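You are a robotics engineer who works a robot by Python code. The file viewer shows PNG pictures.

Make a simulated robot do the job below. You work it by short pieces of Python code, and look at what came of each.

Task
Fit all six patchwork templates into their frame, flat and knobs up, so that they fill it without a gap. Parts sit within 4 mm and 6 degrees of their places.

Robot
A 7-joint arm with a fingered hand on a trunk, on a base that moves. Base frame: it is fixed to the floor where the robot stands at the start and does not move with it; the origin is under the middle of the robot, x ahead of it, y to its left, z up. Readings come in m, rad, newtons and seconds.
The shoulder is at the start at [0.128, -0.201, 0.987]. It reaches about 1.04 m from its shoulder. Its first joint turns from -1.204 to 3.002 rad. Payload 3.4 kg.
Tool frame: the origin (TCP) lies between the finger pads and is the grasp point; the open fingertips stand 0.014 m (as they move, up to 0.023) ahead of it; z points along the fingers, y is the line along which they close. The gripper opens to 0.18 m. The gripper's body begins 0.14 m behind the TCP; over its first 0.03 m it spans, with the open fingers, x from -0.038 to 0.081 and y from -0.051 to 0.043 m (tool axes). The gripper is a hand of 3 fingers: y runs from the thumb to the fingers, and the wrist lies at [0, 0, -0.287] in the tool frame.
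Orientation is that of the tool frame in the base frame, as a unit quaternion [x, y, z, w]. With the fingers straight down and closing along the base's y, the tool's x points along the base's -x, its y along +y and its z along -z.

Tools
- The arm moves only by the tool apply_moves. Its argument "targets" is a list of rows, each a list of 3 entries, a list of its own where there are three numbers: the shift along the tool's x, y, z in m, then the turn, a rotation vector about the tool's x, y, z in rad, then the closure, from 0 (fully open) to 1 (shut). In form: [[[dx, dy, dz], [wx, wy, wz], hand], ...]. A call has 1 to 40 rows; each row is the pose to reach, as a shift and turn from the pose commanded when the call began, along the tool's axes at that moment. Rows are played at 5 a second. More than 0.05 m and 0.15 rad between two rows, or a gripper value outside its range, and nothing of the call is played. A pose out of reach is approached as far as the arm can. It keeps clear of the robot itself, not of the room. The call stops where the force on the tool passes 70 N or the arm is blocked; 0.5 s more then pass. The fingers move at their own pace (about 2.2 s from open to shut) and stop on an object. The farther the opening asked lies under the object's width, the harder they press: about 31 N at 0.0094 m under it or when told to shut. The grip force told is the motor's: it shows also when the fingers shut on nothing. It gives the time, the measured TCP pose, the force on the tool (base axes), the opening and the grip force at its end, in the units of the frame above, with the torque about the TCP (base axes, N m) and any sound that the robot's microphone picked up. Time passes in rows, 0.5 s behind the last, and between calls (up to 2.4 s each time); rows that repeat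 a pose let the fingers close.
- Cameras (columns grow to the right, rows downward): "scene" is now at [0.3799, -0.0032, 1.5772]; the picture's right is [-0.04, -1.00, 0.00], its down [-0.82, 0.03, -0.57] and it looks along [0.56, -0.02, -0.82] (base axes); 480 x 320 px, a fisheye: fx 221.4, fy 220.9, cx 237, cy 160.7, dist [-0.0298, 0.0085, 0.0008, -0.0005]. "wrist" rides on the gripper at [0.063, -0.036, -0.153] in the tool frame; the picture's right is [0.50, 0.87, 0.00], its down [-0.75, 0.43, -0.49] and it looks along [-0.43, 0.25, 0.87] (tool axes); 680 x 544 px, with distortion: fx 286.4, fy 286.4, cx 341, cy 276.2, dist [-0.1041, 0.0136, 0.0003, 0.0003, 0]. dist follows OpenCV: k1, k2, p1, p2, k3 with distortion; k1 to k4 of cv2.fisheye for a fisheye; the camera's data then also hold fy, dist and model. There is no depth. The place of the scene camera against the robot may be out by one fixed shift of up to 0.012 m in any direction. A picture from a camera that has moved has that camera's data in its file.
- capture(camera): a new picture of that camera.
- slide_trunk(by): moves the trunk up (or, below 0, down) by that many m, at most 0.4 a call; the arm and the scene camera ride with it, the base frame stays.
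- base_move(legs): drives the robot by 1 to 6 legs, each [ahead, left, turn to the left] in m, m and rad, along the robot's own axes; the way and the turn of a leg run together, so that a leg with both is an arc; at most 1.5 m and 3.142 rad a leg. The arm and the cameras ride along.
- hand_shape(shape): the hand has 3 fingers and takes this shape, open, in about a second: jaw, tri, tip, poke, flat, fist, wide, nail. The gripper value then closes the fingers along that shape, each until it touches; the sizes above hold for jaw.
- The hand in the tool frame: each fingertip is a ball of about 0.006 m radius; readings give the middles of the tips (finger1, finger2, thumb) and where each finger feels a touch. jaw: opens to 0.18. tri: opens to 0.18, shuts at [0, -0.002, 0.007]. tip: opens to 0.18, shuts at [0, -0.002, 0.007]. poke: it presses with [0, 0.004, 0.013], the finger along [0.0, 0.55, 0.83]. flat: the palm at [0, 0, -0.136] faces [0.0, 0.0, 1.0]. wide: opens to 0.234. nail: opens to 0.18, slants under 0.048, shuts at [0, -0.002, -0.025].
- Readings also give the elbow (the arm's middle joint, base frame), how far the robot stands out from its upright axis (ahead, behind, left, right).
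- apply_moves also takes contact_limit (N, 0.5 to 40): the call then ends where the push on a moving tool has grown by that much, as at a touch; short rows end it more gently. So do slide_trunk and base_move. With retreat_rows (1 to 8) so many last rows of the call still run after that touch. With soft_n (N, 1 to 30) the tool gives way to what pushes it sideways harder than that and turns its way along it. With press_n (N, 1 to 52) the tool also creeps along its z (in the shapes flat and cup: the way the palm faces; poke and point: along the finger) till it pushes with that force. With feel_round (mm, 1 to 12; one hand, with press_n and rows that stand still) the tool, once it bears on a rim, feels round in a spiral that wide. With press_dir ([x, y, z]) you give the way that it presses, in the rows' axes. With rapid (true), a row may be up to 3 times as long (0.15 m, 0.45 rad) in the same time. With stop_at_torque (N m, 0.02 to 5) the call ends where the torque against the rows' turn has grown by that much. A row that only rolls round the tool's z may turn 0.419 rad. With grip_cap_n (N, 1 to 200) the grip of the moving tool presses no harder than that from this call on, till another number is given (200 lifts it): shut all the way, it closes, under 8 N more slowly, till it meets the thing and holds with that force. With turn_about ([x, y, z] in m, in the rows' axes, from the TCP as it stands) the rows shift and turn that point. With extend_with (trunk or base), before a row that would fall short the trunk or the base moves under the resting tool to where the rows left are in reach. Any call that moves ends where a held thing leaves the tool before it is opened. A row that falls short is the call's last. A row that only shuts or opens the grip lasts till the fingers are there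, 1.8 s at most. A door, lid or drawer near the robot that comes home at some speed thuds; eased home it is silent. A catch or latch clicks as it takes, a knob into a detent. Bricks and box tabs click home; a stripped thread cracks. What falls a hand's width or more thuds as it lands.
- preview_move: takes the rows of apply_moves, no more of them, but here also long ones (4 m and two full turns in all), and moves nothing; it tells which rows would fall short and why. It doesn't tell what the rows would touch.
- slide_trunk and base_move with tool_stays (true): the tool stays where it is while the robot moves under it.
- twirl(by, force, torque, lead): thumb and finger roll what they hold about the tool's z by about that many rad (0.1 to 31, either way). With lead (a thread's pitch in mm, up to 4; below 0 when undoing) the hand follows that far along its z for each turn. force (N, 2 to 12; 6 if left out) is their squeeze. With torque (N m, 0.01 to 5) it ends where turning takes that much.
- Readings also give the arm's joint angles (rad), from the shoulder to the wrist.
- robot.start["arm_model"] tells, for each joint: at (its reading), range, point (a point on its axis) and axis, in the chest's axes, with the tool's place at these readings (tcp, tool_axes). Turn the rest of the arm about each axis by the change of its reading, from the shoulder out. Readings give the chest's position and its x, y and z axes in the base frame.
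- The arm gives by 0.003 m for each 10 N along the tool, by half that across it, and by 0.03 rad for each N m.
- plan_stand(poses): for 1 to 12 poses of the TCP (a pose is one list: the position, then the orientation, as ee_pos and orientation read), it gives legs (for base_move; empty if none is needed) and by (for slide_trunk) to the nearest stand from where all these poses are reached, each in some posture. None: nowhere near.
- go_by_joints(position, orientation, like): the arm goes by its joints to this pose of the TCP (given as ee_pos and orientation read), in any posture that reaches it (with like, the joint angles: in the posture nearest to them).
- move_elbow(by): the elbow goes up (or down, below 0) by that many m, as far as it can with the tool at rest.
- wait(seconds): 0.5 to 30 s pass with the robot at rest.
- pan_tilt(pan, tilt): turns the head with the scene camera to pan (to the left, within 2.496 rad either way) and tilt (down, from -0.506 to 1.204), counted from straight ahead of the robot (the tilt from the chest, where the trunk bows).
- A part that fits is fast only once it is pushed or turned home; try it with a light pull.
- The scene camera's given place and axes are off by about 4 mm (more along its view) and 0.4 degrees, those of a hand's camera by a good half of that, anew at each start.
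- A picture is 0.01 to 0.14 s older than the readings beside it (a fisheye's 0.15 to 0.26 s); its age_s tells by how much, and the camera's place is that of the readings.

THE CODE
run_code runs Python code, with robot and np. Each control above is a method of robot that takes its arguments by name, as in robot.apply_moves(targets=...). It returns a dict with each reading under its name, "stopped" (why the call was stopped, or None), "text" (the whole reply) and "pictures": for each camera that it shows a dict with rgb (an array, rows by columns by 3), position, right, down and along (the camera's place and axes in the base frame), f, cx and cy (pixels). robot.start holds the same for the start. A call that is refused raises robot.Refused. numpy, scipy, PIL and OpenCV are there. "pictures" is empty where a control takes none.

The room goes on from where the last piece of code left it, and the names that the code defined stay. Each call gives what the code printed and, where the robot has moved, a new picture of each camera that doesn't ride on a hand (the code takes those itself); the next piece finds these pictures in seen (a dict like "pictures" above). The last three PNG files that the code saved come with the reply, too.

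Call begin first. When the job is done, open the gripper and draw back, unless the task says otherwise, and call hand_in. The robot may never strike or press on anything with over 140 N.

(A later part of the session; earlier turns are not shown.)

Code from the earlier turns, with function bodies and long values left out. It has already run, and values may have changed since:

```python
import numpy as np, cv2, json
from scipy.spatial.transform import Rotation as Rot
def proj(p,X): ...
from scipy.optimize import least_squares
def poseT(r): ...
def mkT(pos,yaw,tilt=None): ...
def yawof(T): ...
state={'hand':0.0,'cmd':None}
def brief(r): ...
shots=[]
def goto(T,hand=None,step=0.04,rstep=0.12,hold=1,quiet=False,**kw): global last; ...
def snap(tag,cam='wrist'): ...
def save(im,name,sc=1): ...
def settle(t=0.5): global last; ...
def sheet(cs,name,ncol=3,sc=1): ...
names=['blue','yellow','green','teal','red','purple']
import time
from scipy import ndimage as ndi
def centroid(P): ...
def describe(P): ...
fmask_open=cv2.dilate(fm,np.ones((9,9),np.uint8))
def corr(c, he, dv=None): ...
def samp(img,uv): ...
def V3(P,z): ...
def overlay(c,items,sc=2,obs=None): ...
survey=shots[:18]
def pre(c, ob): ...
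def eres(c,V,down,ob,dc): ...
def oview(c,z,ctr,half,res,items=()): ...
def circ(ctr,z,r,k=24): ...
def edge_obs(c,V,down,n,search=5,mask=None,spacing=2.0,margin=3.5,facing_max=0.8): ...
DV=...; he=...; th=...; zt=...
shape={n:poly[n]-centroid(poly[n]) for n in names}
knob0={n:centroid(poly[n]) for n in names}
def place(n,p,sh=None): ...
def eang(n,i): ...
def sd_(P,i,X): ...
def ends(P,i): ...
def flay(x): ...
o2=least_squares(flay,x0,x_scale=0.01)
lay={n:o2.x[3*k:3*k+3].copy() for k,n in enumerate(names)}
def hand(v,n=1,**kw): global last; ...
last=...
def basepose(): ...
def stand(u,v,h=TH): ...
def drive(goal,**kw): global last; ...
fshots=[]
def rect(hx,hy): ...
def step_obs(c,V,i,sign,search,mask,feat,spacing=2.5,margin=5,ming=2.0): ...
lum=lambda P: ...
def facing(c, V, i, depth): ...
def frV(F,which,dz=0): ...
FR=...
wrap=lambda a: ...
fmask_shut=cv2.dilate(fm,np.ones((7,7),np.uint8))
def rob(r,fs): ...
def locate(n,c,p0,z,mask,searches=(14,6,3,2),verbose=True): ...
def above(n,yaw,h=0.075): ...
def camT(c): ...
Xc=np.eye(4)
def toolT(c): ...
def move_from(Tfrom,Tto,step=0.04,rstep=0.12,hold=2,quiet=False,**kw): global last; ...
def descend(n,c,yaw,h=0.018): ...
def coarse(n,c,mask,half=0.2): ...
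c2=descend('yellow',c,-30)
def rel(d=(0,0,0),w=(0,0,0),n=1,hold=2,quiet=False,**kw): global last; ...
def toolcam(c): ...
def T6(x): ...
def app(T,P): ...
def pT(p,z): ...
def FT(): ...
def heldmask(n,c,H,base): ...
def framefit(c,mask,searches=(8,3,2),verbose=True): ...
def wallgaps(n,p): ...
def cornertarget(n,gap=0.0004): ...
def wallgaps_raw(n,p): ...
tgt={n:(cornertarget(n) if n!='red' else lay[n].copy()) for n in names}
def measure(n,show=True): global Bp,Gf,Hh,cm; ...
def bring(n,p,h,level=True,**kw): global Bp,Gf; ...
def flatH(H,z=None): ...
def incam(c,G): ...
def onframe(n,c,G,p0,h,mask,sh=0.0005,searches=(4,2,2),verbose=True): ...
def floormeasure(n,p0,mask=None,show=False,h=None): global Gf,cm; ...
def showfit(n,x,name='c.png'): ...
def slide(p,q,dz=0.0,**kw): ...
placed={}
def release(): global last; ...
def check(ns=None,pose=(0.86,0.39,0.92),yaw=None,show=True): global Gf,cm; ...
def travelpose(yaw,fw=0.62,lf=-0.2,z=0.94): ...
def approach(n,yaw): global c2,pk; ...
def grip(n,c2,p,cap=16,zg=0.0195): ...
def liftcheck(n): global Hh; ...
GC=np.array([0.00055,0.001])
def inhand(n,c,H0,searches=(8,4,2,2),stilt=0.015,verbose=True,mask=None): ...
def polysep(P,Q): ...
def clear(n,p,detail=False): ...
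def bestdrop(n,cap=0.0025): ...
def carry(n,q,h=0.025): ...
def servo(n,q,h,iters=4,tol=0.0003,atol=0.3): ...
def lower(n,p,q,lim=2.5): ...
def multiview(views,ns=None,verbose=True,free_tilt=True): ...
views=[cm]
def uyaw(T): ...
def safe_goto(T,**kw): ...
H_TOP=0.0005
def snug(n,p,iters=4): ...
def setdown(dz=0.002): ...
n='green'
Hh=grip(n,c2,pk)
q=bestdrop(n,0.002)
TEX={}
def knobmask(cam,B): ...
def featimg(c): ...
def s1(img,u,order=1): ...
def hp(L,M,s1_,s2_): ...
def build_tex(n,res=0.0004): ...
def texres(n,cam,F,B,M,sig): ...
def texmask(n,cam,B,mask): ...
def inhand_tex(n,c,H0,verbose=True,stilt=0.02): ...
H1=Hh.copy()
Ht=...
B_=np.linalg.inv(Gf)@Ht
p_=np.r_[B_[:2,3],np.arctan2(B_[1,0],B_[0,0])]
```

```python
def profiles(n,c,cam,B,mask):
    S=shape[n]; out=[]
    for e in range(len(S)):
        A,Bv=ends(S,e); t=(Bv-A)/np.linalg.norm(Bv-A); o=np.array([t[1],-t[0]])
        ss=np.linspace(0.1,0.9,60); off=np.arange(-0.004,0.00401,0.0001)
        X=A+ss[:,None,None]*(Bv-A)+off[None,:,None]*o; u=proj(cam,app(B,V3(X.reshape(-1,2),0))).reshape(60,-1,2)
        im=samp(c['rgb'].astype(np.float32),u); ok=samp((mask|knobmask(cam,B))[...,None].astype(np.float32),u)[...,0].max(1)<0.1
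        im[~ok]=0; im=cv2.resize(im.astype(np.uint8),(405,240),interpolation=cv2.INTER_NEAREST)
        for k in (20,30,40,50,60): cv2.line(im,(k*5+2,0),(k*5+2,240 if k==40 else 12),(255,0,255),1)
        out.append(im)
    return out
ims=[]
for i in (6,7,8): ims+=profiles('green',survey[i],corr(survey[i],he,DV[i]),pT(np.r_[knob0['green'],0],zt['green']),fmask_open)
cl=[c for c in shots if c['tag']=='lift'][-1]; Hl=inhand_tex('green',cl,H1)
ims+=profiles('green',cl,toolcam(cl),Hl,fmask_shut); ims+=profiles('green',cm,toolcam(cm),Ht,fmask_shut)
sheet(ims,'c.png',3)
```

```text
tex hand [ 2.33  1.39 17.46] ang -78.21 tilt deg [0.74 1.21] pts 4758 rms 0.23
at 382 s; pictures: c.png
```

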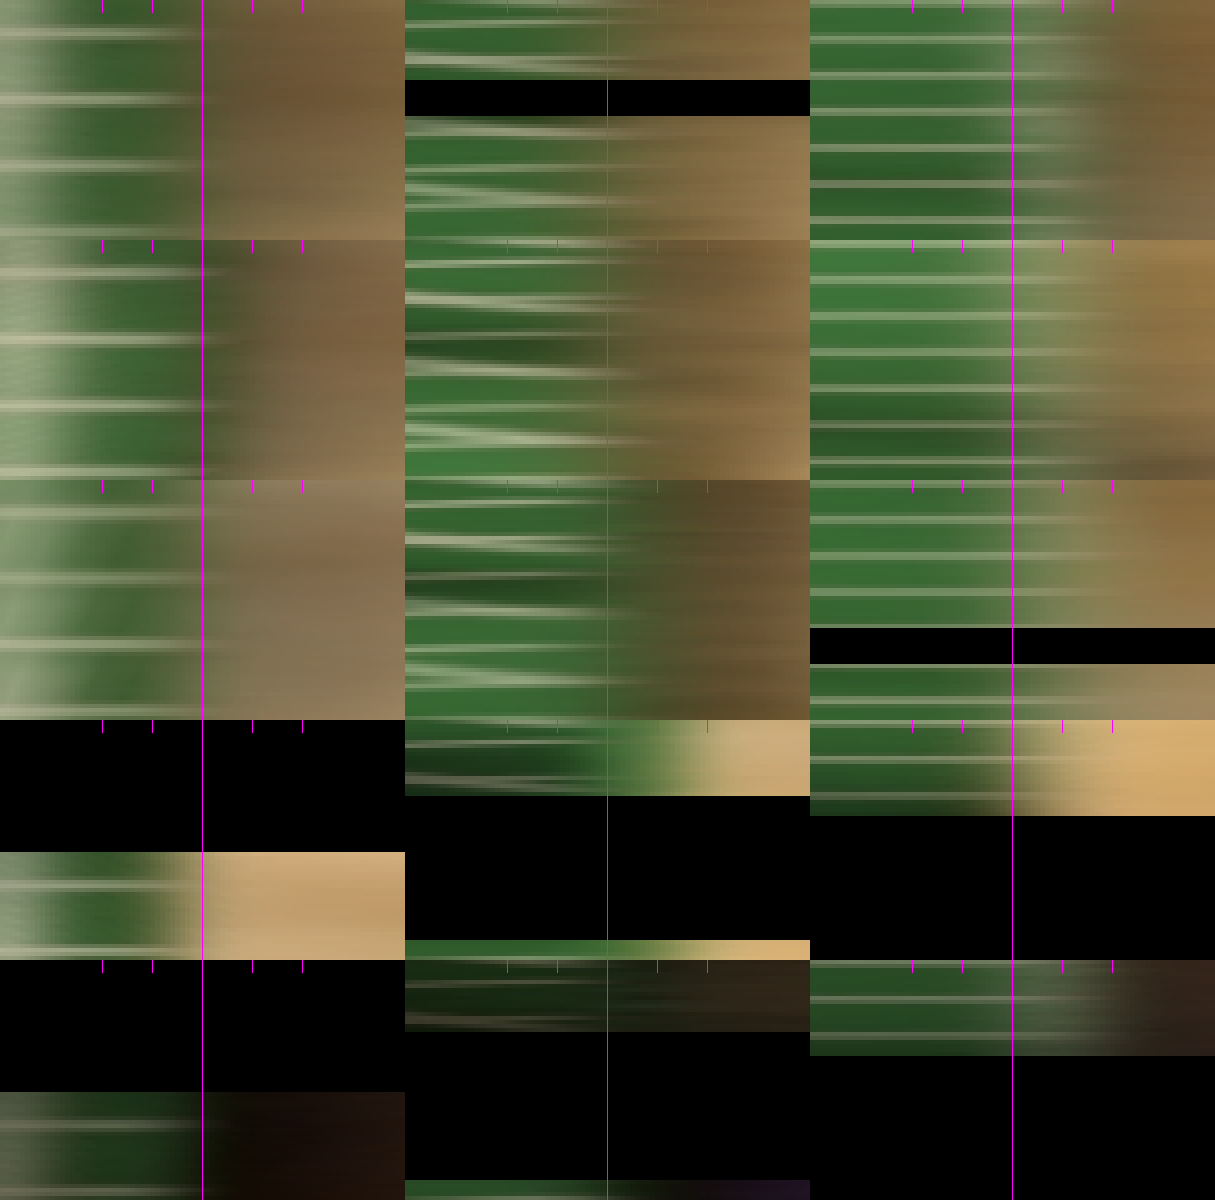

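```python
def offset_poly(P,d):
    k=len(P); N=[];C=[]
    for i in range(k):
        A,B=ends(P,i); t=(B-A)/np.linalg.norm(B-A); o=np.array([t[1],-t[0]]); N.append(o); C.append(o@A+d[i])
    return np.array([np.linalg.solve([N[i-1],N[i]],[C[i-1],C[i]]) for i in range(k)])
shape_old=dict(shape)
shape['green']=offset_poly(shape_old['green'],[-0.0002,0,0.0011])
print(describe(shape['green']),centroid(shape['green']))
o2=least_squares(flay,o2.x,x_scale=0.01); print(np.round(o2.fun,2)); print('outer size',o2.x[-3:-1]*2,'gap',o2.x[-1])
for k,m in enumerate(names): lay[m]=o2.x[3*k:3*k+3].copy(); lay[m][2]=wrap(lay[m][2])
for m in names: tgt[m]=cornertarget(m,0.0001) if m!='red' else lay[m].copy()
def onframe_tex(m,views,Gs,p0,masks,h0=None,verbose=True,free_tilt=False,sh=0.003):
    cfs=[incam(c,G) for c,G in zip(views,Gs)]; Fs=[featimg(c) for c in views]
    B0=pT(p0,H_TOP if h0 is None else h0); x=np.zeros(6); sg=np.array([.003,.003,sh,.03,.03,.05])
    if not free_tilt: sg[3:5]=1e-5
    for sig in (3,1.5):
        Ms=[texmask(m,cf,B0@T6(x),mk) for cf,mk in zip(cfs,masks)]
        use=[(cf,F,M) for cf,F,M in zip(cfs,Fs,Ms) if M.sum()>1500]
        if not use: return None
        def g(y):
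            y=y-1; B=B0@T6(y*sg); return np.r_[np.concatenate([texres(m,cf,F,B,M,sig)*0.5 for cf,F,M in use]),y]
        o=least_squares(g,x/sg+1,diff_step=0.01,max_nfev=15); x=(o.x-1)*sg
    B=B0@T6(x); p=np.r_[B[:2,3],np.arctan2(B[1,0],B[0,0])]
    if verbose: print(m,'off layout',np.round(np.r_[(p[:2]-lay[m][:2])*1000,np.degrees(wrap(p[2]-lay[m][2]))],2),'h %.2f'%(B[2,3]*1000),'tilt',np.round(np.degrees(B[:2,2]),2),'walls',wallgaps(m,p),'views',len(use),'rms %.2f'%np.sqrt(np.mean((o.fun[:-6]*2)**2)))
    return p,B
ck=[c for c in shots if c['tag']=='check']
vs=views+[ck[-1]]; Gs=[framefit(c,fmask_open,verbose=False) for c in vs]
rp=onframe_tex('purple',vs,Gs,placed['purple'],[fmask_open]*5,free_tilt=True)
rp=onframe_tex('purple',vs,Gs,placed['purple'],[fmask_open]*5)
ry=onframe_tex('yellow',vs,Gs,placed['yellow'],[fmask_open]*5)
rt=onframe_tex('teal',vs[-1:],Gs[-1:],placed['teal'],[fmask_open])
mk=heldmask(n,cm,Ht,fmask_shut)
for m in ('purple','teal'): onframe_tex(m,[cm],[Gf],placed[m],[mk])
```

```text
<90.4> 60.6 <61.0> 126.4 <28.7> 110.5 [-0.00027284  0.00108147]
[ 0.04 -0.08 -0.11  0.15 -0.09 -0.03  0.19 -0.07 -0.09  0.16 -0.04  0.08
 -0.01 -0.1   0.04  0.13 -0.07 -0.11 -0.08  0.05 -0.03 -0.04 -0.02  0.
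 -0.03 -0.13 -0.07 -0.13  0.06  0.03 -0.13  0.04 -0.1   0.07  0.17  0.06
  0.14  0.14]
outer size [0.17873115 0.17927478] gap 0.0008349305352806643
purple off layout [ 0.86 -0.38 -0.12] h 1.22 tilt [0.3  0.15] walls {0: [0.47, 0.57], 1: [0.45, 0.26]} views 5 rms 0.21
purple off layout [ 0.86 -0.39 -0.06] h 1.22 tilt [0. 0.] walls {0: [0.42, 0.59], 1: [0.42, 0.28]} views 5 rms 0.21
yellow off layout [-0.66 -0.79  0.13] h 1.29 tilt [-0. -0.] walls {0: [0.01, 0.1], 3: [0.32, 0.43]} views 5 rms 0.25
teal off layout [-1.27  1.17 -0.06] h -0.70 tilt [0. 0.] walls {2: [-0.26, -0.24], 3: [-0.03, -0.06]} views 1 rms 0.18
purple off layout [ 1.22 -1.31 -0.1 ] h -0.10 tilt [-0.  0.] walls {0: [-0.48, -0.35], 1: [0.07, -0.1]} views 1 rms 0.12
teal off layout [-0.69  0.41 -0.19] h 0.04 tilt [ 0. -0.] walls {2: [0.57, 0.47], 3: [0.67, 0.41]} views 1 rms 0.24
at 382 s; pictures: none, as the robot has not moved
```

```python
SG6=np.array([.001,.001,.001,.01,.01,.01])
def texlin(m,cam,F,B,mask,sig=1.5,minpts=1200):
    M=texmask(m,cam,B,mask)
    if M.sum()<minpts: return None
    r0=texres(m,cam,F,B,M,sig); J=np.zeros((len(r0),6))
    for k in range(6):
        d=np.zeros(6); d[k]=SG6[k]*0.05
        J[:,k]=(texres(m,cam,F,B@T6(d),M,sig)-texres(m,cam,F,B@T6(-d),M,sig))/(2*d[k])
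    Q,R=np.linalg.qr(J); return B.copy(),R*0.5,Q.T@r0*0.5,np.sqrt(np.mean(r0**2))
def log6(T): return np.r_[T[:3,3],Rot.from_matrix(T[:3,:3]).as_rotvec()]
def frame_edges(c,G,mask,s_=2):
    cf=incam(c,G); S=V3(rect(*FR['o']),0)
    obs=[step_obs(cf,S,e,1,s_,mask,lum,ming=5) for e in range(4) if facing(cf,S,e,0.012)<0.0002]
    obs=[b for b in obs if len(b)>4]
    ob=np.vstack(obs); return ob,pre(c,ob)
FR['b']=0.0
def bundle(items,ns,iters=3,free_frame=True,free_h=True):
    """items: (picture, mask, visible pieces)"""
    global H_TOP
    Gs=[framefit(c,mk,verbose=False) for c,mk,_ in items]; Fs=[featimg(c) for c,_,_ in items]; cts=[toolcam(c) for c,_,_ in items]
    Tt=[np.linalg.inv(toolT(c)) for c,_,_ in items]
    for it in range(iters):
        E=[frame_edges(c,G,mk) for (c,mk,_),G in zip(items,Gs)]
        L=[(k,m,texlin(m,cts[k],Fs[k],Gs[k]@pT(placed[m],H_TOP),items[k][1],3 if it==0 else 1.5)) for k in range(len(items)) for m in items[k][2]]
        L=[l for l in L if l[2] is not None]
        def un(x):
            return x[:3],x[3],x[4:6],x[6],x[7],{m:x[8+3*i:11+3*i] for i,m in enumerate(ns)},x[8+3*len(ns):].reshape(-1,6)
        def g(x):
            fp,fz,fo,fb,h,P,D=un(x); G=[Gs[k]@T6(D[k]) for k in range(len(items))]; r=[]; S=V3(rect(*fo),0)
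            for k in range(len(items)):
                r.append(rob(eres(cts[k],app(G[k],S),np.zeros(3),*E[k])-fb,0.3))
                dT=Tt[k]@pT(fp,fz)@np.linalg.inv(G[k]); dT=np.linalg.inv(Xc)@dT@Xc
                r.append(log6(dT)/np.array([.0007]*3+[.002]*3))
            for k,m,(B,R,q0,_) in L: r.append(R@log6(np.linalg.inv(B)@G[k]@pT(P[m],h))+q0)
            r.append([fb/0.3])
            if not free_frame: r.append(np.r_[(fo-FR['o'])/1e-6,(fb-FR['b'])/1e-3])
            if not free_h: r.append([(h-H_TOP)/1e-6])
            r.append(np.concatenate([(P[m]-placed[m])/[.003,.003,.05] for m in ns]))
            return np.concatenate(r)
        x0=np.r_[FR['p'],FR['z'],FR['o'],FR['b'],H_TOP,np.concatenate([placed[m] for m in ns]),np.zeros(6*len(items))]
        o=least_squares(g,x0,x_scale='jac',max_nfev=10)
        FR['p'],FR['z'],FR['o'],FR['b'],H_TOP,P,D=un(o.x); placed.update(P); Gs=[Gs[k]@T6(D[k]) for k in range(len(items))]
    print({k:np.round(v,4) for k,v in FR.items()},'h',round(H_TOP*1000,2),'tex rms',np.round([l[2][3] for l in L],2))
    for m in ns:
        p=placed[m]; print(m,'off layout',np.round(np.r_[(p[:2]-lay[m][:2])*1000,np.degrees(wrap(p[2]-lay[m][2]))],2),'walls',wallgaps(m,p),{k:float(v) for k,v in clear(m,p,True).items() if k in names})
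    return Gs
pg=[c for c in shots if c['tag']=='place_green']; mkg=heldmask('green',cm,Ht,fmask_shut)
items=[(c,fmask_open,[]) for c in fshots]+[(c,fmask_open,['yellow','purple']) for c in views]+[(ck[-1],fmask_open,['yellow','purple','teal'])]+[(c,mkg,['yellow','purple','teal']) for c in (pg[0],pg[-1])]
t0=time.time(); Gb=bundle(items,['yellow','purple','teal']); print(time.time()-t0)
B_=np.linalg.inv(Gb[-1])@Ht; p_=np.r_[B_[:2,3],np.arctan2(B_[1,0],B_[0,0])]; print(B_[2,3],clear(n,p_,True))
```

```text
{'p': array([ 0.8772,  0.3905, -0.0723]), 'o': array([0.1099, 0.1102]), 'i': array([0.0905, 0.0905]), 'z': np.float64(0.8364), 'b': np.float64(-0.0599)} h 0.91 tex rms [0.18 0.15 0.31 0.13 0.2  0.28 0.22 0.12 0.2  0.11 0.18 0.16 0.1  0.21
 0.17 0.12 0.24]
yellow off layout [-1.1  -1.24  0.06] walls {0: [-0.38, -0.4], 3: [-0.08, -0.05]} {'purple': 2.56, 'teal': 2.66}
purple off layout [ 1.18 -0.77 -0.07] walls {0: [0.04, 0.2], 1: [0.1, -0.05]} {'yellow': 2.56}
teal off layout [-0.98  0.62 -0.04] walls {2: [0.28, 0.33], 3: [0.23, 0.25]} {'yellow': 2.66}
53.57540249824524
0.006907633968882176 {'+x': np.float64(-0.2), '+y': np.float64(-0.32), 'purple': np.float64(1.6)}
at 382 s; pictures: none, as the robot has not moved
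```

```python
FR['i']=np.array([0.0908,0.0908])
for m in names: tgt[m]=cornertarget(m,0.0001) if m!='red' else lay[m].copy()
def framefit2(c,mask,skip=(),verbose=True):
    G=framefit(c,mask,verbose=False); ct=toolcam(c); F=featimg(c); Tt=np.linalg.inv(toolT(c))@FT(); S=V3(rect(*FR['o']),0)
    for sig in (3,1.5):
        E=frame_edges(c,G,mask)
        L=[(m,texlin(m,ct,F,G@pT(placed[m],H_TOP),mask,sig)) for m in placed if m not in skip]; L=[l for l in L if l[1] is not None]
        def g(x):
            Gk=G@T6(x); r=[rob(eres(ct,app(Gk,S),np.zeros(3),*E)-FR['b'],0.3),log6(np.linalg.inv(Xc)@Tt@np.linalg.inv(Gk)@Xc)/np.array([.0015]*3+[.003]*3)]
            for m,(B,R,q0,_) in L: r.append(R@log6(np.linalg.inv(B)@Gk@pT(placed[m],H_TOP))+q0)
            return np.concatenate(r)
        o=least_squares(g,np.zeros(6),x_scale=SG6); G=G@T6(o.x)
    if verbose: print('frame2: shift',np.round(log6(np.linalg.inv(Tt)@G)*[1000,1000,1000,57.3,57.3,57.3],2),'tex',{m:round(l[3],2) for m,l in L},'edge med %.2f'%np.median(np.abs(o.fun[:len(E[0])])))
    return G
def measure(n,show=True):
    global Hh,Gf,Bp,cm
    settle(); cm=snap('place_'+n); Hh=inhand_tex(n,cm,Hh); Gf=framefit2(cm,heldmask(n,cm,Hh,fmask_shut),skip=(n,))
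    Bp=np.linalg.inv(Gf)@Hh; p=np.r_[Bp[:2,3],np.arctan2(Bp[1,0],Bp[0,0])]
    print('piece in frame: off target mm/deg',np.round(np.r_[(p[:2]-tgt[n][:2])*1000,np.degrees(wrap(p[2]-tgt[n][2]))],2),'top over rim %.2f'%(Bp[2,3]*1000),'tilt',np.round(np.degrees(Bp[:2,2]),2),'walls',wallgaps(n,p),'F',last['mean force'])
    if show:
        it=[(app(Hh,V3(shape[n],0)),(255,255,255)),(app(Gf,V3(rect(*FR['o']),0)),(255,255,0))]
        save(overlay(toolcam(cm),it,2),'c.png')
    return p
_clear=clear
def clear(n,p,detail=False):
    r=_clear(n,p,detail); return {k:float(v) for k,v in r.items()} if detail else r
GC=np.array([0.0012,0.0012]); Hh=Ht.copy()
p=measure(n); q=bestdrop(n,0.002)
p=servo(n,q,0.009,tol=0.00025,atol=0.3,iters=5)
```

```text
tex hand [ 2.06  1.37 17.57] ang -78.29 tilt deg [0.16 0.61] pts 4700 rms 0.20
frame2: shift [ 0.19 -0.08  0.99 -0.08 -0.01 -0.01] tex {'yellow': np.float64(0.17), 'purple': np.float64(0.12), 'teal': np.float64(0.24)} edge med 0.05
piece in frame: off target mm/deg [-0.25  0.05  0.12] top over rim 6.90 tilt [0.4  0.61] walls {1: [0.12, 0.51], 2: [0.16, -0.02]} F [-0.21, -0.47, -0.09]
drop at [-0.67 -0.74] {'+x': 0.68, '+y': 0.68, 'purple': 0.68}
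tex hand [ 2.12  1.43 17.31] ang -78.69 tilt deg [0.16 0.8 ] pts 4745 rms 0.21
frame2: shift [ 0.81 -0.38  1.04  0.01 -0.06 -0.1 ] tex {'yellow': np.float64(0.17), 'purple': np.float64(0.11), 'teal': np.float64(0.24)} edge med 0.06
piece in frame: off target mm/deg [-0.8  -0.67  0.51] top over rim 8.80 tilt [0.53 0.71] walls {1: [0.15, 1.31], 2: [0.74, 0.98]} F [0.31, -0.46, 0.07]
  -> err [-0.13  0.06  0.51] {'+x': 0.15, '+y': 0.74, 'purple': 0.95}
tex hand [ 2.13  1.48 17.48] ang -78.78 tilt deg [-0.04  0.41] pts 4732 rms 0.20
frame2: shift [-0.4  -1.12  1.67 -0.12 -0.03  0.04] tex {'yellow': np.float64(0.17), 'purple': np.float64(0.12), 'teal': np.float64(0.24)} edge med 0.06
piece in frame: off target mm/deg [-0.28 -0.38  0.12] top over rim 9.17 tilt [0.44 0.25] walls {1: [0.14, 0.54], 2: [0.59, 0.42]} F [-0.46, 0.18, -0.59]
  -> err [0.38 0.35 0.12] {'+x': 0.14, '+y': 0.42, 'purple': 1.35}
tex hand [ 2.13  1.48 17.49] ang -78.79 tilt deg [0.02 0.43] pts 4737 rms 0.20
frame2: shift [ 0.5  -0.68  0.49 -0.05 -0.05  0.11] tex {'yellow': np.float64(0.17), 'purple': np.float64(0.11), 'teal': np.float64(0.23)} edge med 0.06
piece in frame: off target mm/deg [-1.14 -0.76  0.12] top over rim 9.55 tilt [0.4  0.29] walls {1: [0.99, 1.4], 2: [0.97, 0.8]} F [0.23, 0.04, -0.01]
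  -> err [-0.47 -0.03  0.13] {'+x': 0.99, '+y': 0.8, 'purple': 0.43}
tex hand [ 2.06  1.52 17.56] ang -78.47 tilt deg [0.04 0.44] pts 4689 rms 0.20
frame2: shift [ 0.54  0.96  0.92 -0.02  0.04 -0.03] tex {'yellow': np.float64(0.17), 'purple': np.float64(0.11), 'teal': np.float64(0.23)} edge med 0.06
piece in frame: off target mm/deg [-0.57 -0.56 -0.69] top over rim 9.00 tilt [0.48 0.26] walls {1: [1.49, 0.32], 2: [1.07, 0.03]} F [-0.06, -0.02, -0.15]
  -> err [ 0.1   0.17 -0.69] {'+x': 0.32, '+y': 0.03, 'purple': -0.06}
tex hand [ 2.05  1.53 17.6 ] ang -78.46 tilt deg [0.13 0.42] pts 4693 rms 0.20
frame2: shift [-0.3  -1.16  0.11 -0.14  0.07  0.03] tex {'yellow': np.float64(0.17), 'purple': np.float64(0.12), 'teal': np.float64(0.24)} edge med 0.06
piece in frame: off target mm/deg [-0.05 -0.37 -0.2 ] top over rim 8.53 tilt [0.47 0.25] walls {1: [0.33, 0.11], 2: [0.69, 0.18]} F [-0.06, 0.02, -0.31]
  -> err [ 0.62  0.37 -0.2 ] {'+x': 0.11, '+y': 0.18, 'purple': 1.14}
at 392 s; pictures: scene, c.png
```

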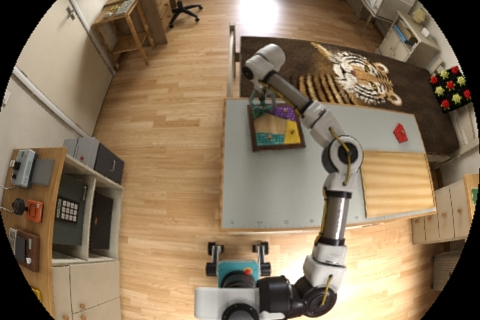

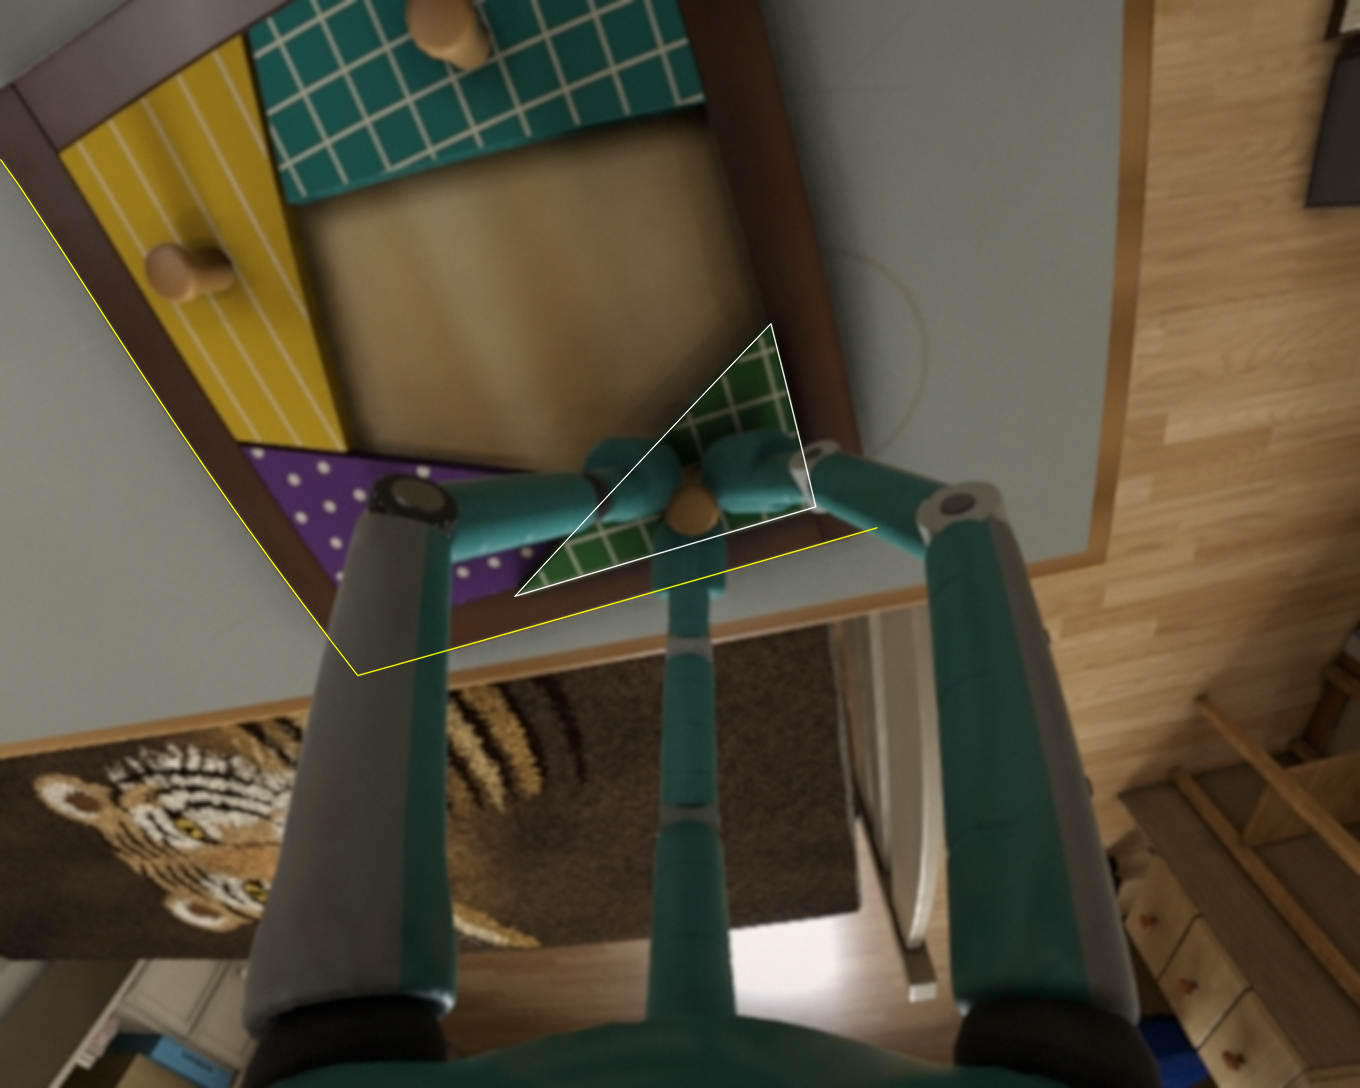

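```python
def lower(n,p,q,lim=2.5,gain=0.8,hend=-0.002):
    global last
    R=Gf[:3,:3]; dxy=(q[:2]-p[:2])*gain; h0=Bp[2,3]; rows=[]
    hs=np.arange(h0-0.0004,hend,-0.0007)
    for i,h in enumerate(hs):
        d=R@np.r_[dxy*min(1,(i+1)/2),h-h0]; rows.append([d.tolist(),[0,0,0],state['hand']])
    last=robot.apply_moves(targets=rows+[rows[-1]],contact_limit=lim); brief(last)
    p=measure(n); print(clear(n,p,True)); return p
p=lower(n,p,q)
```

```text
t 395.3 pos [0.9521, 0.4351, 0.8553] yaw -53.2 tilt [-0.004  0.002] F [-0.7, -1.2, 1.1] w 0.0097 ff 16.1 q [2.07, 0.28, -1.71, 1.06, 1.8, -1.61, -0.03] stop stopped in row 16: the force on the tool changed by as much as was asked; the commanded pose now lies on the row's line, as far along as the tool got
tex hand [ 2.14  1.39 17.43] ang -78.66 tilt deg [-0.21  0.48] pts 4714 rms 0.21
frame2: shift [ 1.05 -0.12 -0.27  0.03 -0.07  0.06] tex {'yellow': np.float64(0.18), 'purple': np.float64(0.09), 'teal': np.float64(0.25)} edge med 0.05
piece in frame: off target mm/deg [-0.76 -1.21  0.  ] top over rim 0.68 tilt [0.72 0.04] walls {1: [0.78, 0.95], 2: [1.46, 1.16]} F [-0.55, -0.08, 1.45]
{'+x': 0.78, '+y': 1.16, 'purple': 0.37}
at 396 s; pictures: scene, c.png
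```

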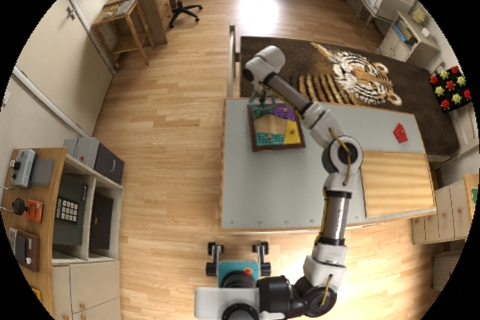

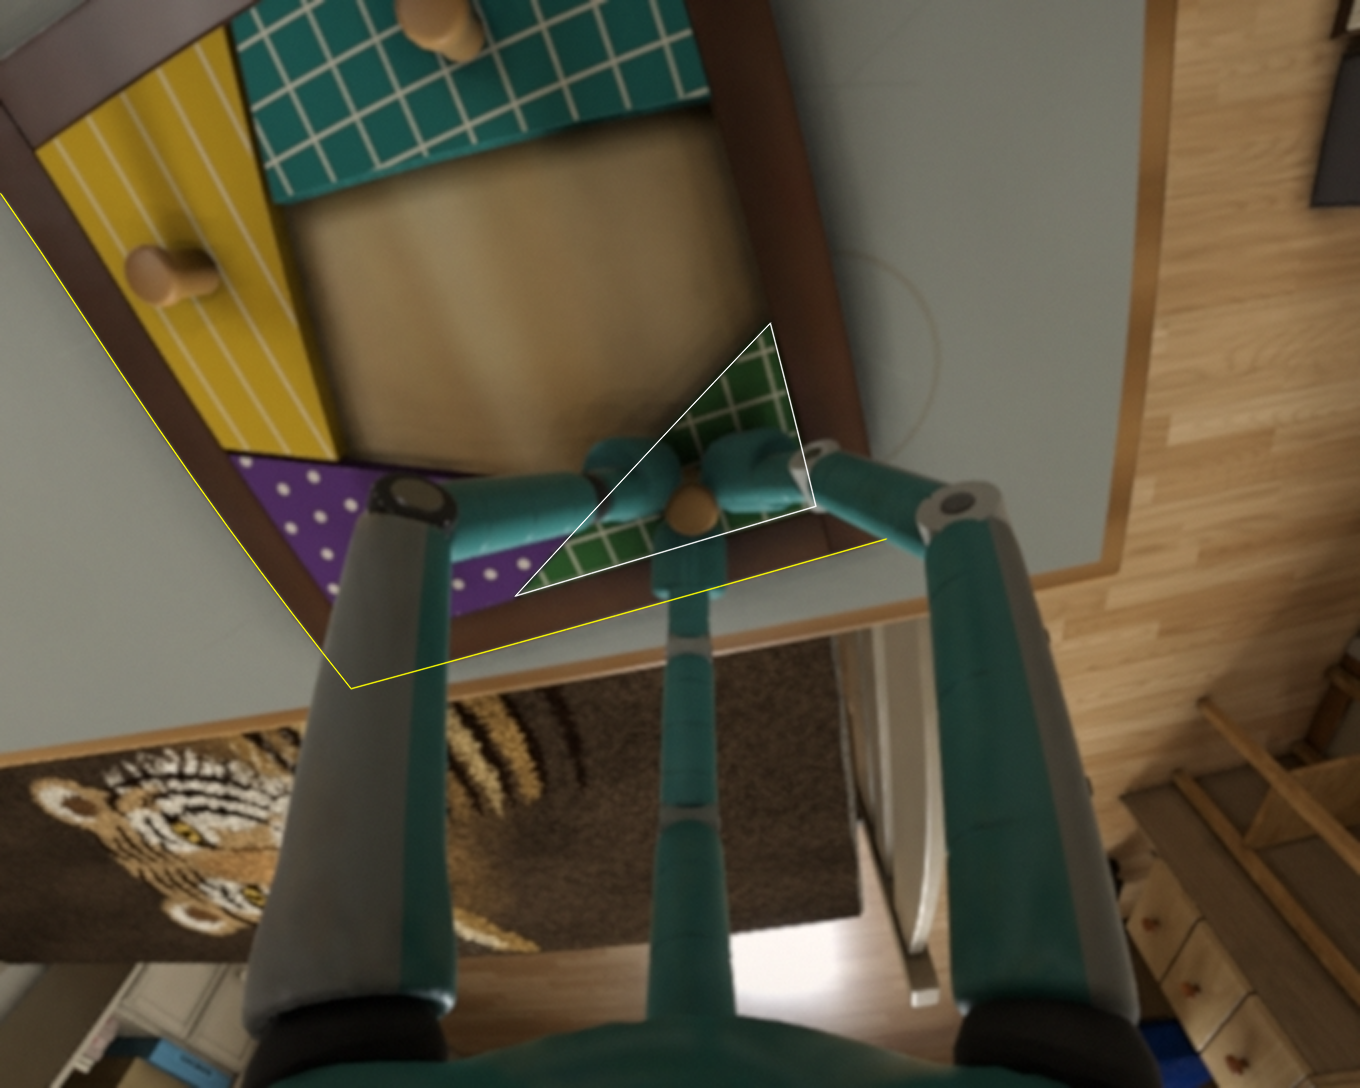

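```python
def snug(n,p,iters=3,goal=None):
    goal=tgt[n] if goal is None else goal
    for k in range(iters):
        e=p-goal; e[2]=wrap(e[2])
        if np.abs(e[:2]).max()<0.00035 and abs(e[2])<0.007: break
        qq=goal.copy()
        if abs(e[2])<0.012: qq[2]=p[2]
        slide(p,qq,contact_limit=3.5); p=measure(n); print(clear(n,p,True))
        if np.hypot(*last['mean force'][:2])>3: break
    return p
p=snug(n,p)
```

```text
t 397.5 pos [0.9513, 0.4364, 0.8543] yaw -53.2 tilt [-0.004  0.002] F [0.8, -0.6, 0.8] w 0.0096 ff 16.0 q [2.07, 0.27, -1.71, 1.06, 1.79, -1.61, -0.03] stop None
tex hand [ 2.1   1.47 17.47] ang -78.73 tilt deg [-0.16  0.41] pts 4720 rms 0.20
frame2: shift [-0.72  0.18 -0.21 -0.07  0.04  0.08] tex {'yellow': np.float64(0.17), 'purple': np.float64(0.1), 'teal': np.float64(0.25)} edge med 0.05
piece in frame: off target mm/deg [-0.14 -0.1   0.08] top over rim 0.69 tilt [0.65 0.02] walls {1: [0.06, 0.37], 2: [0.32, 0.1]} F [-0.13, -0.41, 1.26]
{'+x': 0.06, '+y': 0.1, 'purple': 1.56}
at 398 s; pictures: scene, c.png
```

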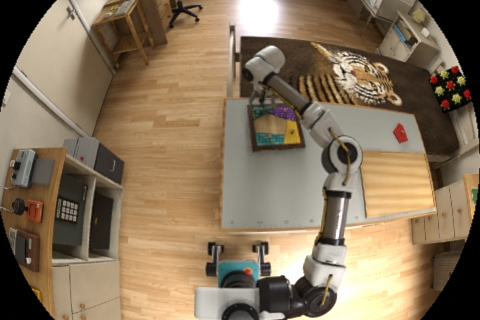

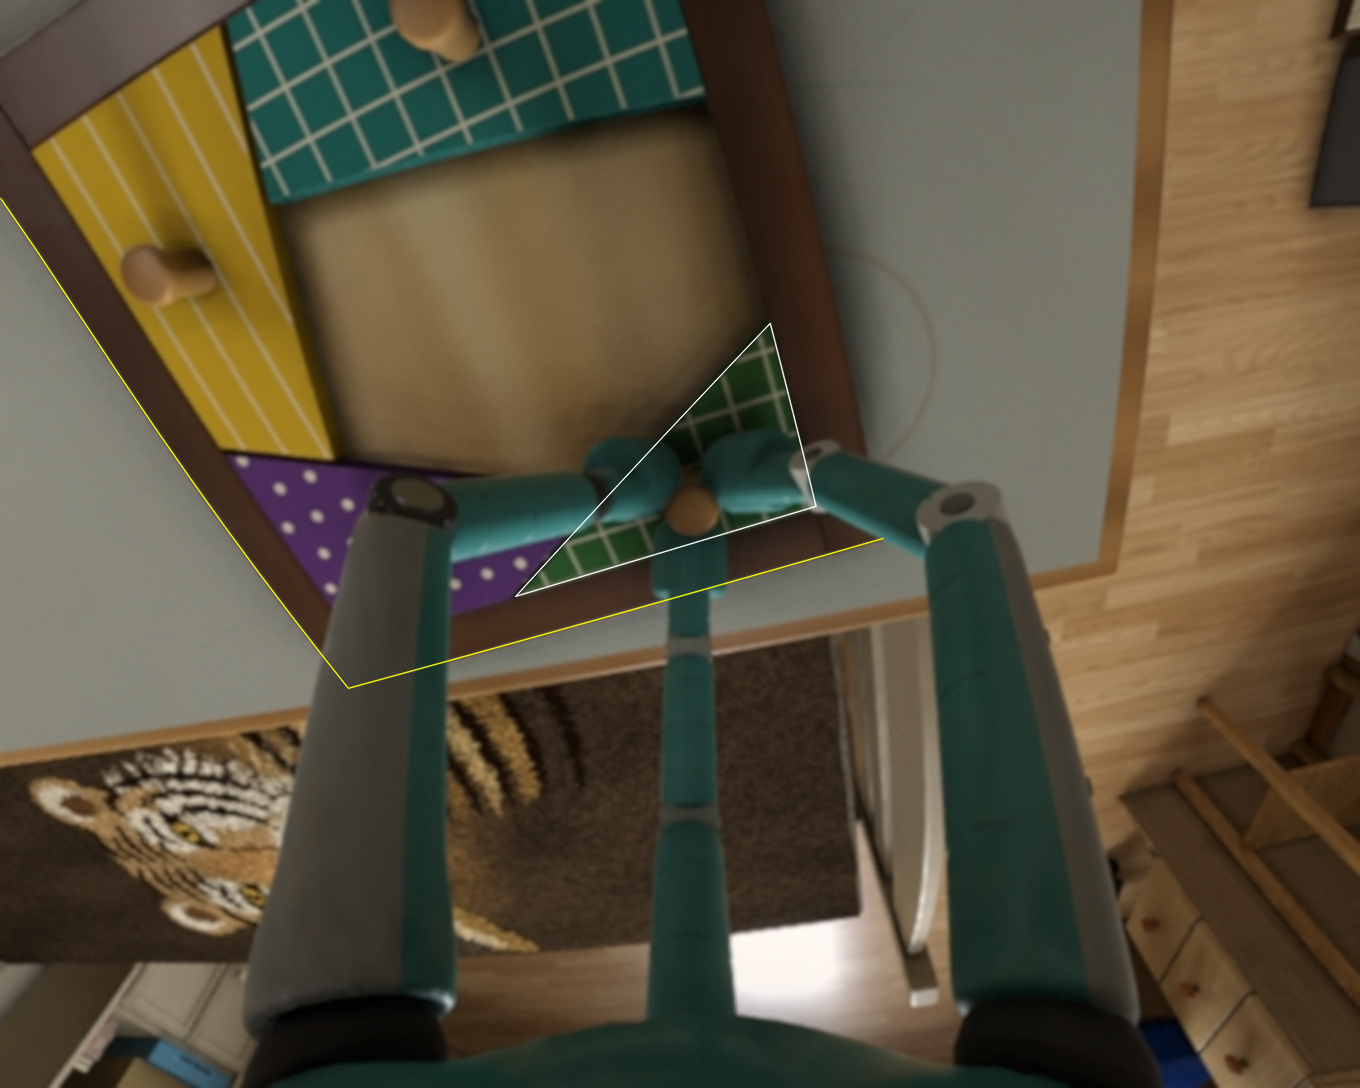

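```python
def check(pose=(0.87,0.39,0.92),yaw=None,new=None):
    global cm,Gf
    if yaw is None: yaw=np.degrees(yawof(poseT(last)))
    T=poseT(last)
    if T[2,3]<0.905: goto(mkT([T[0,3],T[1,3],0.91],yawof(T)),quiet=True)
    safe_goto(mkT(pose,np.radians(yaw)),hand=0.0,hold=6,quiet=True); settle(); cm=snap('check'); Gf=framefit2(cm,fmask_open,skip=(new,))
    it=[(V3(rect(*FR['o']),0),(255,255,0))]
    for m in placed:
        r_=onframe_tex(m,[cm],[Gf],placed[m],[fmask_open],sh=0.00005)
        if r_ is not None:
            print('    moved',np.round((r_[0]-placed[m])*[1000,1000,57.3],2))
            if m==new: placed[m]=r_[0]
        it.append((V3(place(m,placed[m]),H_TOP),(255,255,255)))
    cf=incam(cm,Gf); save(np.hstack([oview(cf,H_TOP,(0,0),0.12,0.0003,[]),oview(cf,H_TOP,(0,0),0.12,0.0003,[(V[:,:2],c_) for V,c_ in it])]),'c.png')
placed[n]=p; release(); check(pose=(0.90,0.40,0.92),yaw=-50,new=n)
```

```text
t 399.9 pos [0.9515, 0.4365, 0.854] yaw -53.2 tilt [-0.004  0.002] F [-0.3, 0.3, -0.3] w 0.0376 ff 0.0 q [2.07, 0.27, -1.71, 1.06, 1.79, -1.61, -0.02] stop None
t 401.7 pos [0.9522, 0.4366, 0.8843] yaw -53.2 tilt [-0.004  0.002] F [-0.4, 0.6, -0.9] w 0.0382 ff 0.1 q [2.1, 0.26, -1.68, 1.01, 1.8, -1.66, -0.04] stop None
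frame2: shift [-0.51 -0.99 -0.26  0.03  0.03 -0.02] tex {'yellow': np.float64(0.17), 'purple': np.float64(0.14), 'teal': np.float64(0.14)} edge med 0.13
yellow off layout [-1.17 -1.24  0.07] h 0.91 tilt [-0. -0.] walls {0: [-0.09, -0.1], 3: [0.14, 0.19]} views 1 rms 0.17
    moved [-0.07 -0.    0.01]
purple off layout [ 1.16 -0.76 -0.08] h 0.93 tilt [0. 0.] walls {0: [0.36, 0.51], 1: [0.42, 0.27]} views 1 rms 0.14
    moved [-0.02  0.01 -0.01]
teal off layout [-0.98  0.61 -0.03] h 0.89 tilt [-0.  0.] walls {2: [0.58, 0.64], 3: [0.53, 0.56]} views 1 rms 0.14
    moved [ 0.01 -0.    0.01]
green off layout [1.15 1.05 0.07] h 0.89 tilt [ 0. -0.] walls {1: [-0.01, 0.4], 2: [0.18, 0.01]} views 1 rms 0.21
    moved [0.   0.13 0.05]
at 405 s; pictures: scene, c.png
```

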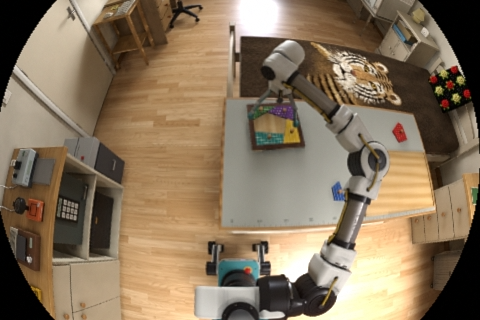

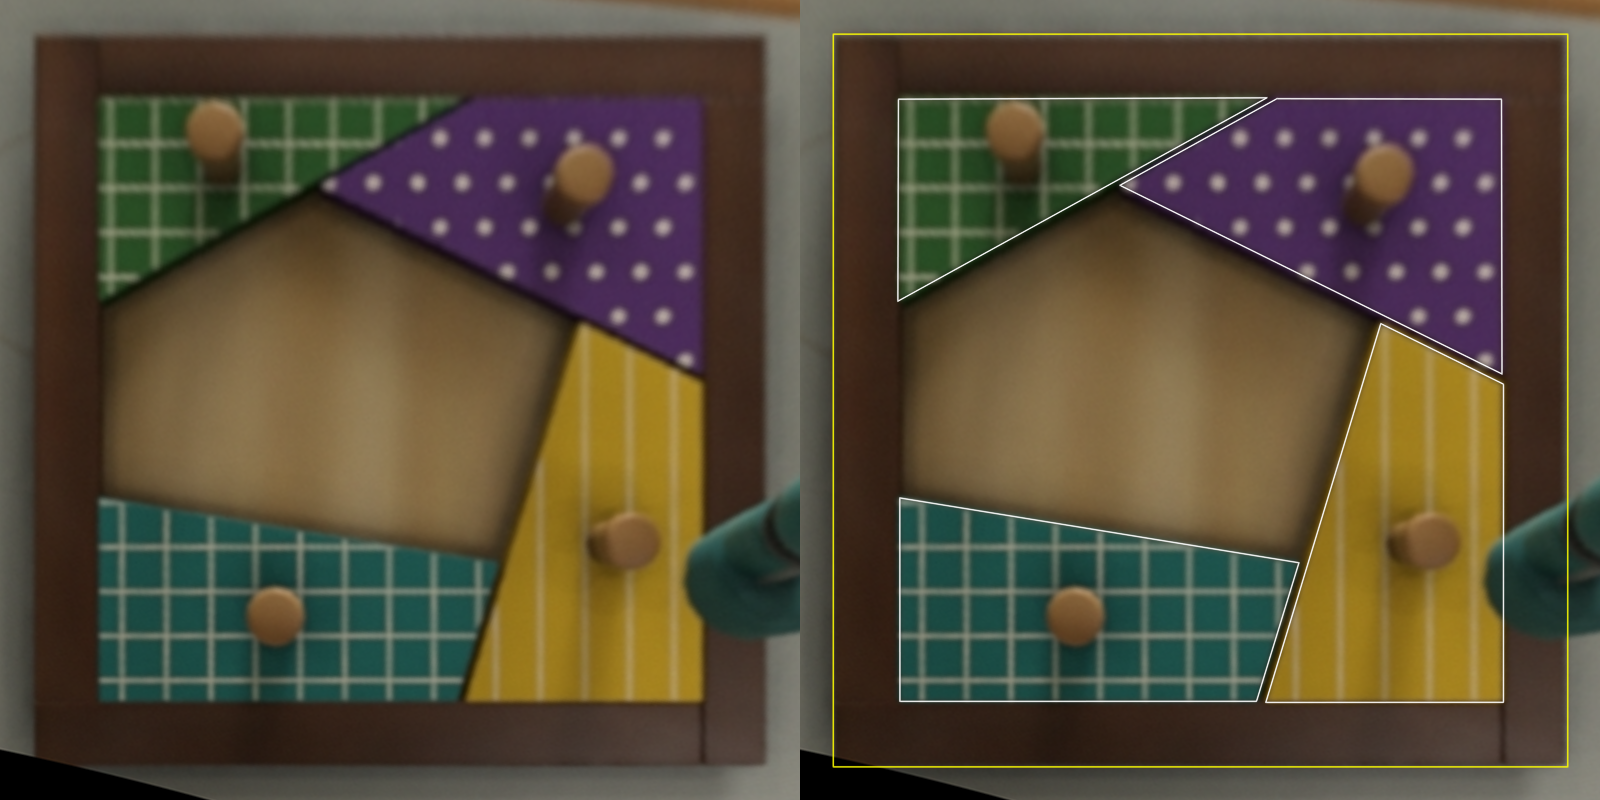

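```python
def inhand_tex(n,c,H0,verbose=True,stilt=0.02):
    ct=toolcam(c); F=featimg(c); H0=flatH(H0); x=np.zeros(6); sg=np.array([.004,.004,.004,stilt,stilt,.2]); S=V3(shape[n],0)
    for sig,s_ in ((3,4),(1.5,2)):
        H=H0@T6(x); M=texmask(n,ct,H,fmask_shut); ob=np.zeros((0,5))
        if n in('blue','yellow','red'):
            ob=edge_obs(ct,app(H,S),-th*H[:3,2],n,s_,fmask_shut,spacing=1.5); ob=ob[ob[:,1]==0]
            if len(ob): dc=pre(c,ob)
        def g(x):
            H=H0@T6(x*sg); gc=H[:2,3]+H[:2,2]*(H[2,3]-0.007)
            e=rob(eres(ct,app(H,S),-th*H[:3,2],ob,dc),0.2*s_) if len(ob) else []
            return np.r_[texres(n,ct,F,H,M,sig)*0.5,e,x,(gc-GC)/0.0006]
        o=least_squares(lambda y:g(y-1),x/sg+1,diff_step=0.01,max_nfev=20); x=(o.x-1)*sg
    H=H0@T6(x)
    if verbose:
        r_=eres(ct,app(H,S),-th*H[:3,2],ob,dc) if len(ob) else None
        print('tex hand',np.round(H[:3,3]*1000,2),'ang %.2f'%np.degrees(np.arctan2(H[1,0],H[0,0])),'tilt deg',np.round(np.degrees(H[:2,2]),2),'pts',M.sum(),'rms %.2f'%np.sqrt(np.mean((o.fun[:M.sum()]*2)**2)),[(e,int((ob[:,0]==e).sum()),round(float(np.median(r_[ob[:,0]==e])),2)) for e in range(5) if (ob[:,0]==e).any()])
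    return H
GC=np.array([0.0007,0.0011])
n='blue'
safe_goto(travelpose(55,0.55,-0.2))
drive(stand(-0.02,0.52,basepose()[2]))
approach(n,55)
```

```text
t 408.7 pos [0.6932, 0.3751, 0.9378] yaw 55.0 tilt [0.005 0.003] F [0.3, 0.8, -0.1] w 0.18 ff 0.0 q [2.15, 0.92, -1.43, 2.1, 1.93, -1.8, -1.45] stop None
t 411.1 pos [0.5763, 0.2364, 0.94] yaw 55.0 tilt [ 0.001 -0.006] F [-0.1, 0.5, 0.8] w 0.18 ff 0.1 q [2.15, 0.91, -1.43, 2.09, 1.94, -1.81, -1.45] stop None
base [ 0.0632  0.5165 -0.157 ] u,v [-0.019  0.52 ]
t 412.7 pos [0.5446, 0.1919, 0.8964] yaw 54.9 tilt [ 0.001 -0.002] F [-0.3, -0.2, 0.2] w 0.18 ff 0.1 q [2.08, 1.07, -1.44, 2.22, 1.87, -1.77, -1.5] stop None
blue at [0.5461 0.1944] ang 0.05 dz -0.0001 n 101 med 0.07 edges [28 15 42 16]
coarse [0.5461 0.1931] 0.0 0.978 area 1.02
t 416.8 pos [0.5469, 0.1952, 0.8714] yaw 55.0 tilt [-0.001  0.002] F [0.9, -0.3, -1.2] w 0.0389 ff 0.0 q [2.03, 1.08, -1.46, 2.24, 1.82, -1.74, -1.5] stop None
t 418.4 pos [0.548, 0.1941, 0.847] yaw 55.0 tilt [-0.001  0.002] F [-0.9, 0.7, -0.3] w 0.0389 ff 0.1 q [2.04, 1.09, -1.52, 2.26, 1.78, -1.69, -1.5] stop None
[[0.022, 0.0131, 0.0064], [-0.0227, 0.0129, 0.0079], [-0.0008, -0.0264, 0.007]] [0.0, 0.0, -0.5] []
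blue at [0.5452 0.1933] ang -0.38 dz -0.0000 n 41 med 0.03 edges [ 5  3 33]
knob in tool [0.001  0.0004 0.0188]
at 419 s; pictures: scene, c.png
```

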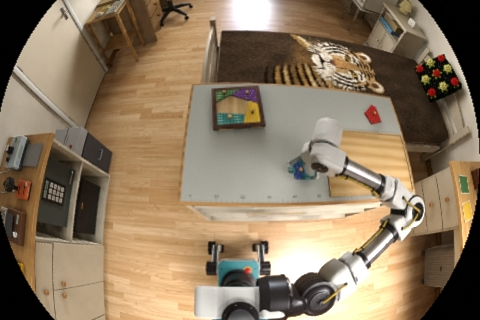

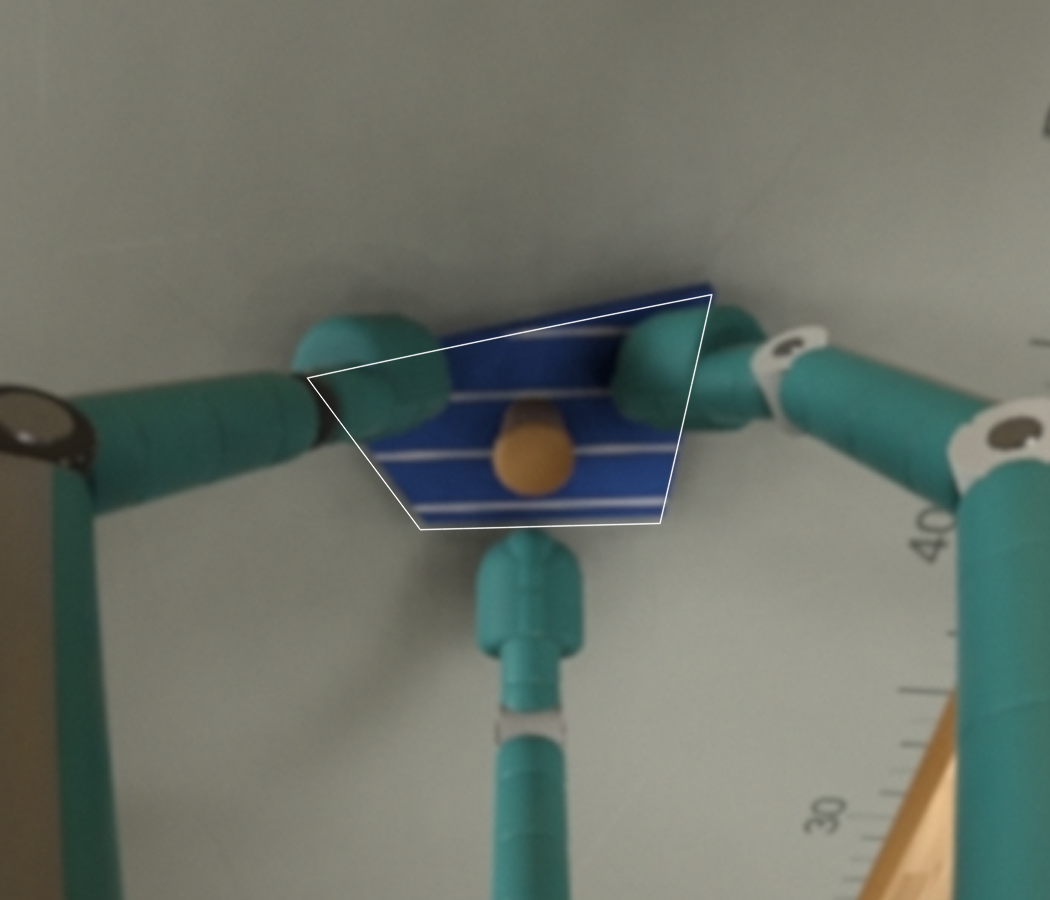

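```python
rel([0,0,-0.03],n=3); hand(0.0,1)
approach(n,-5)
```

```text
t 420.0 pos [0.546, 0.1941, 0.8777] yaw 54.9 tilt [0.002 0.001] F [0.6, 0.0, 1.0] w 0.0389 ff 0.1 q [2.08, 1.08, -1.48, 2.23, 1.85, -1.74, -1.5] stop None
t 424.7 pos [0.5472, 0.1943, 0.8968] yaw -4.7 tilt [-0.002  0.   ] F [-0.1, 0.0, -0.2] w 0.1791 ff 0.1 q [2.19, 1.06, -1.54, 2.21, 1.91, -1.74, -0.47] stop None
blue at [0.5442 0.1942] ang 0.00 dz 0.0002 n 108 med 0.10 edges [30 22 39 17]
coarse [0.5443 0.194 ] 0.0 0.994 area 1.0
t 428.4 pos [0.5453, 0.1936, 0.8713] yaw -5.2 tilt [ 0.006 -0.   ] F [-0.4, 0.6, 0.9] w 0.0388 ff 0.0 q [2.14, 1.09, -1.56, 2.25, 1.85, -1.7, -0.45] stop None
t 430.0 pos [0.5453, 0.1941, 0.8485] yaw -5.2 tilt [ 0.006 -0.   ] F [0.8, 0.8, 0.4] w 0.0388 ff 0.1 q [2.1, 1.1, -1.57, 2.27, 1.8, -1.67, -0.45] stop None
[[0.0235, 0.0132, 0.0065], [-0.0232, 0.0126, 0.0066], [0.0, -0.0254, 0.0064]] [-1.0, -0.2, -0.1] []
blue at [0.5474 0.1954] ang -0.02 dz 0.0001 n 55 med 0.04 edges [ 0 21 26  8]
knob in tool [-0.0011  0.001   0.0224]
at 430 s; pictures: scene, c.png
```

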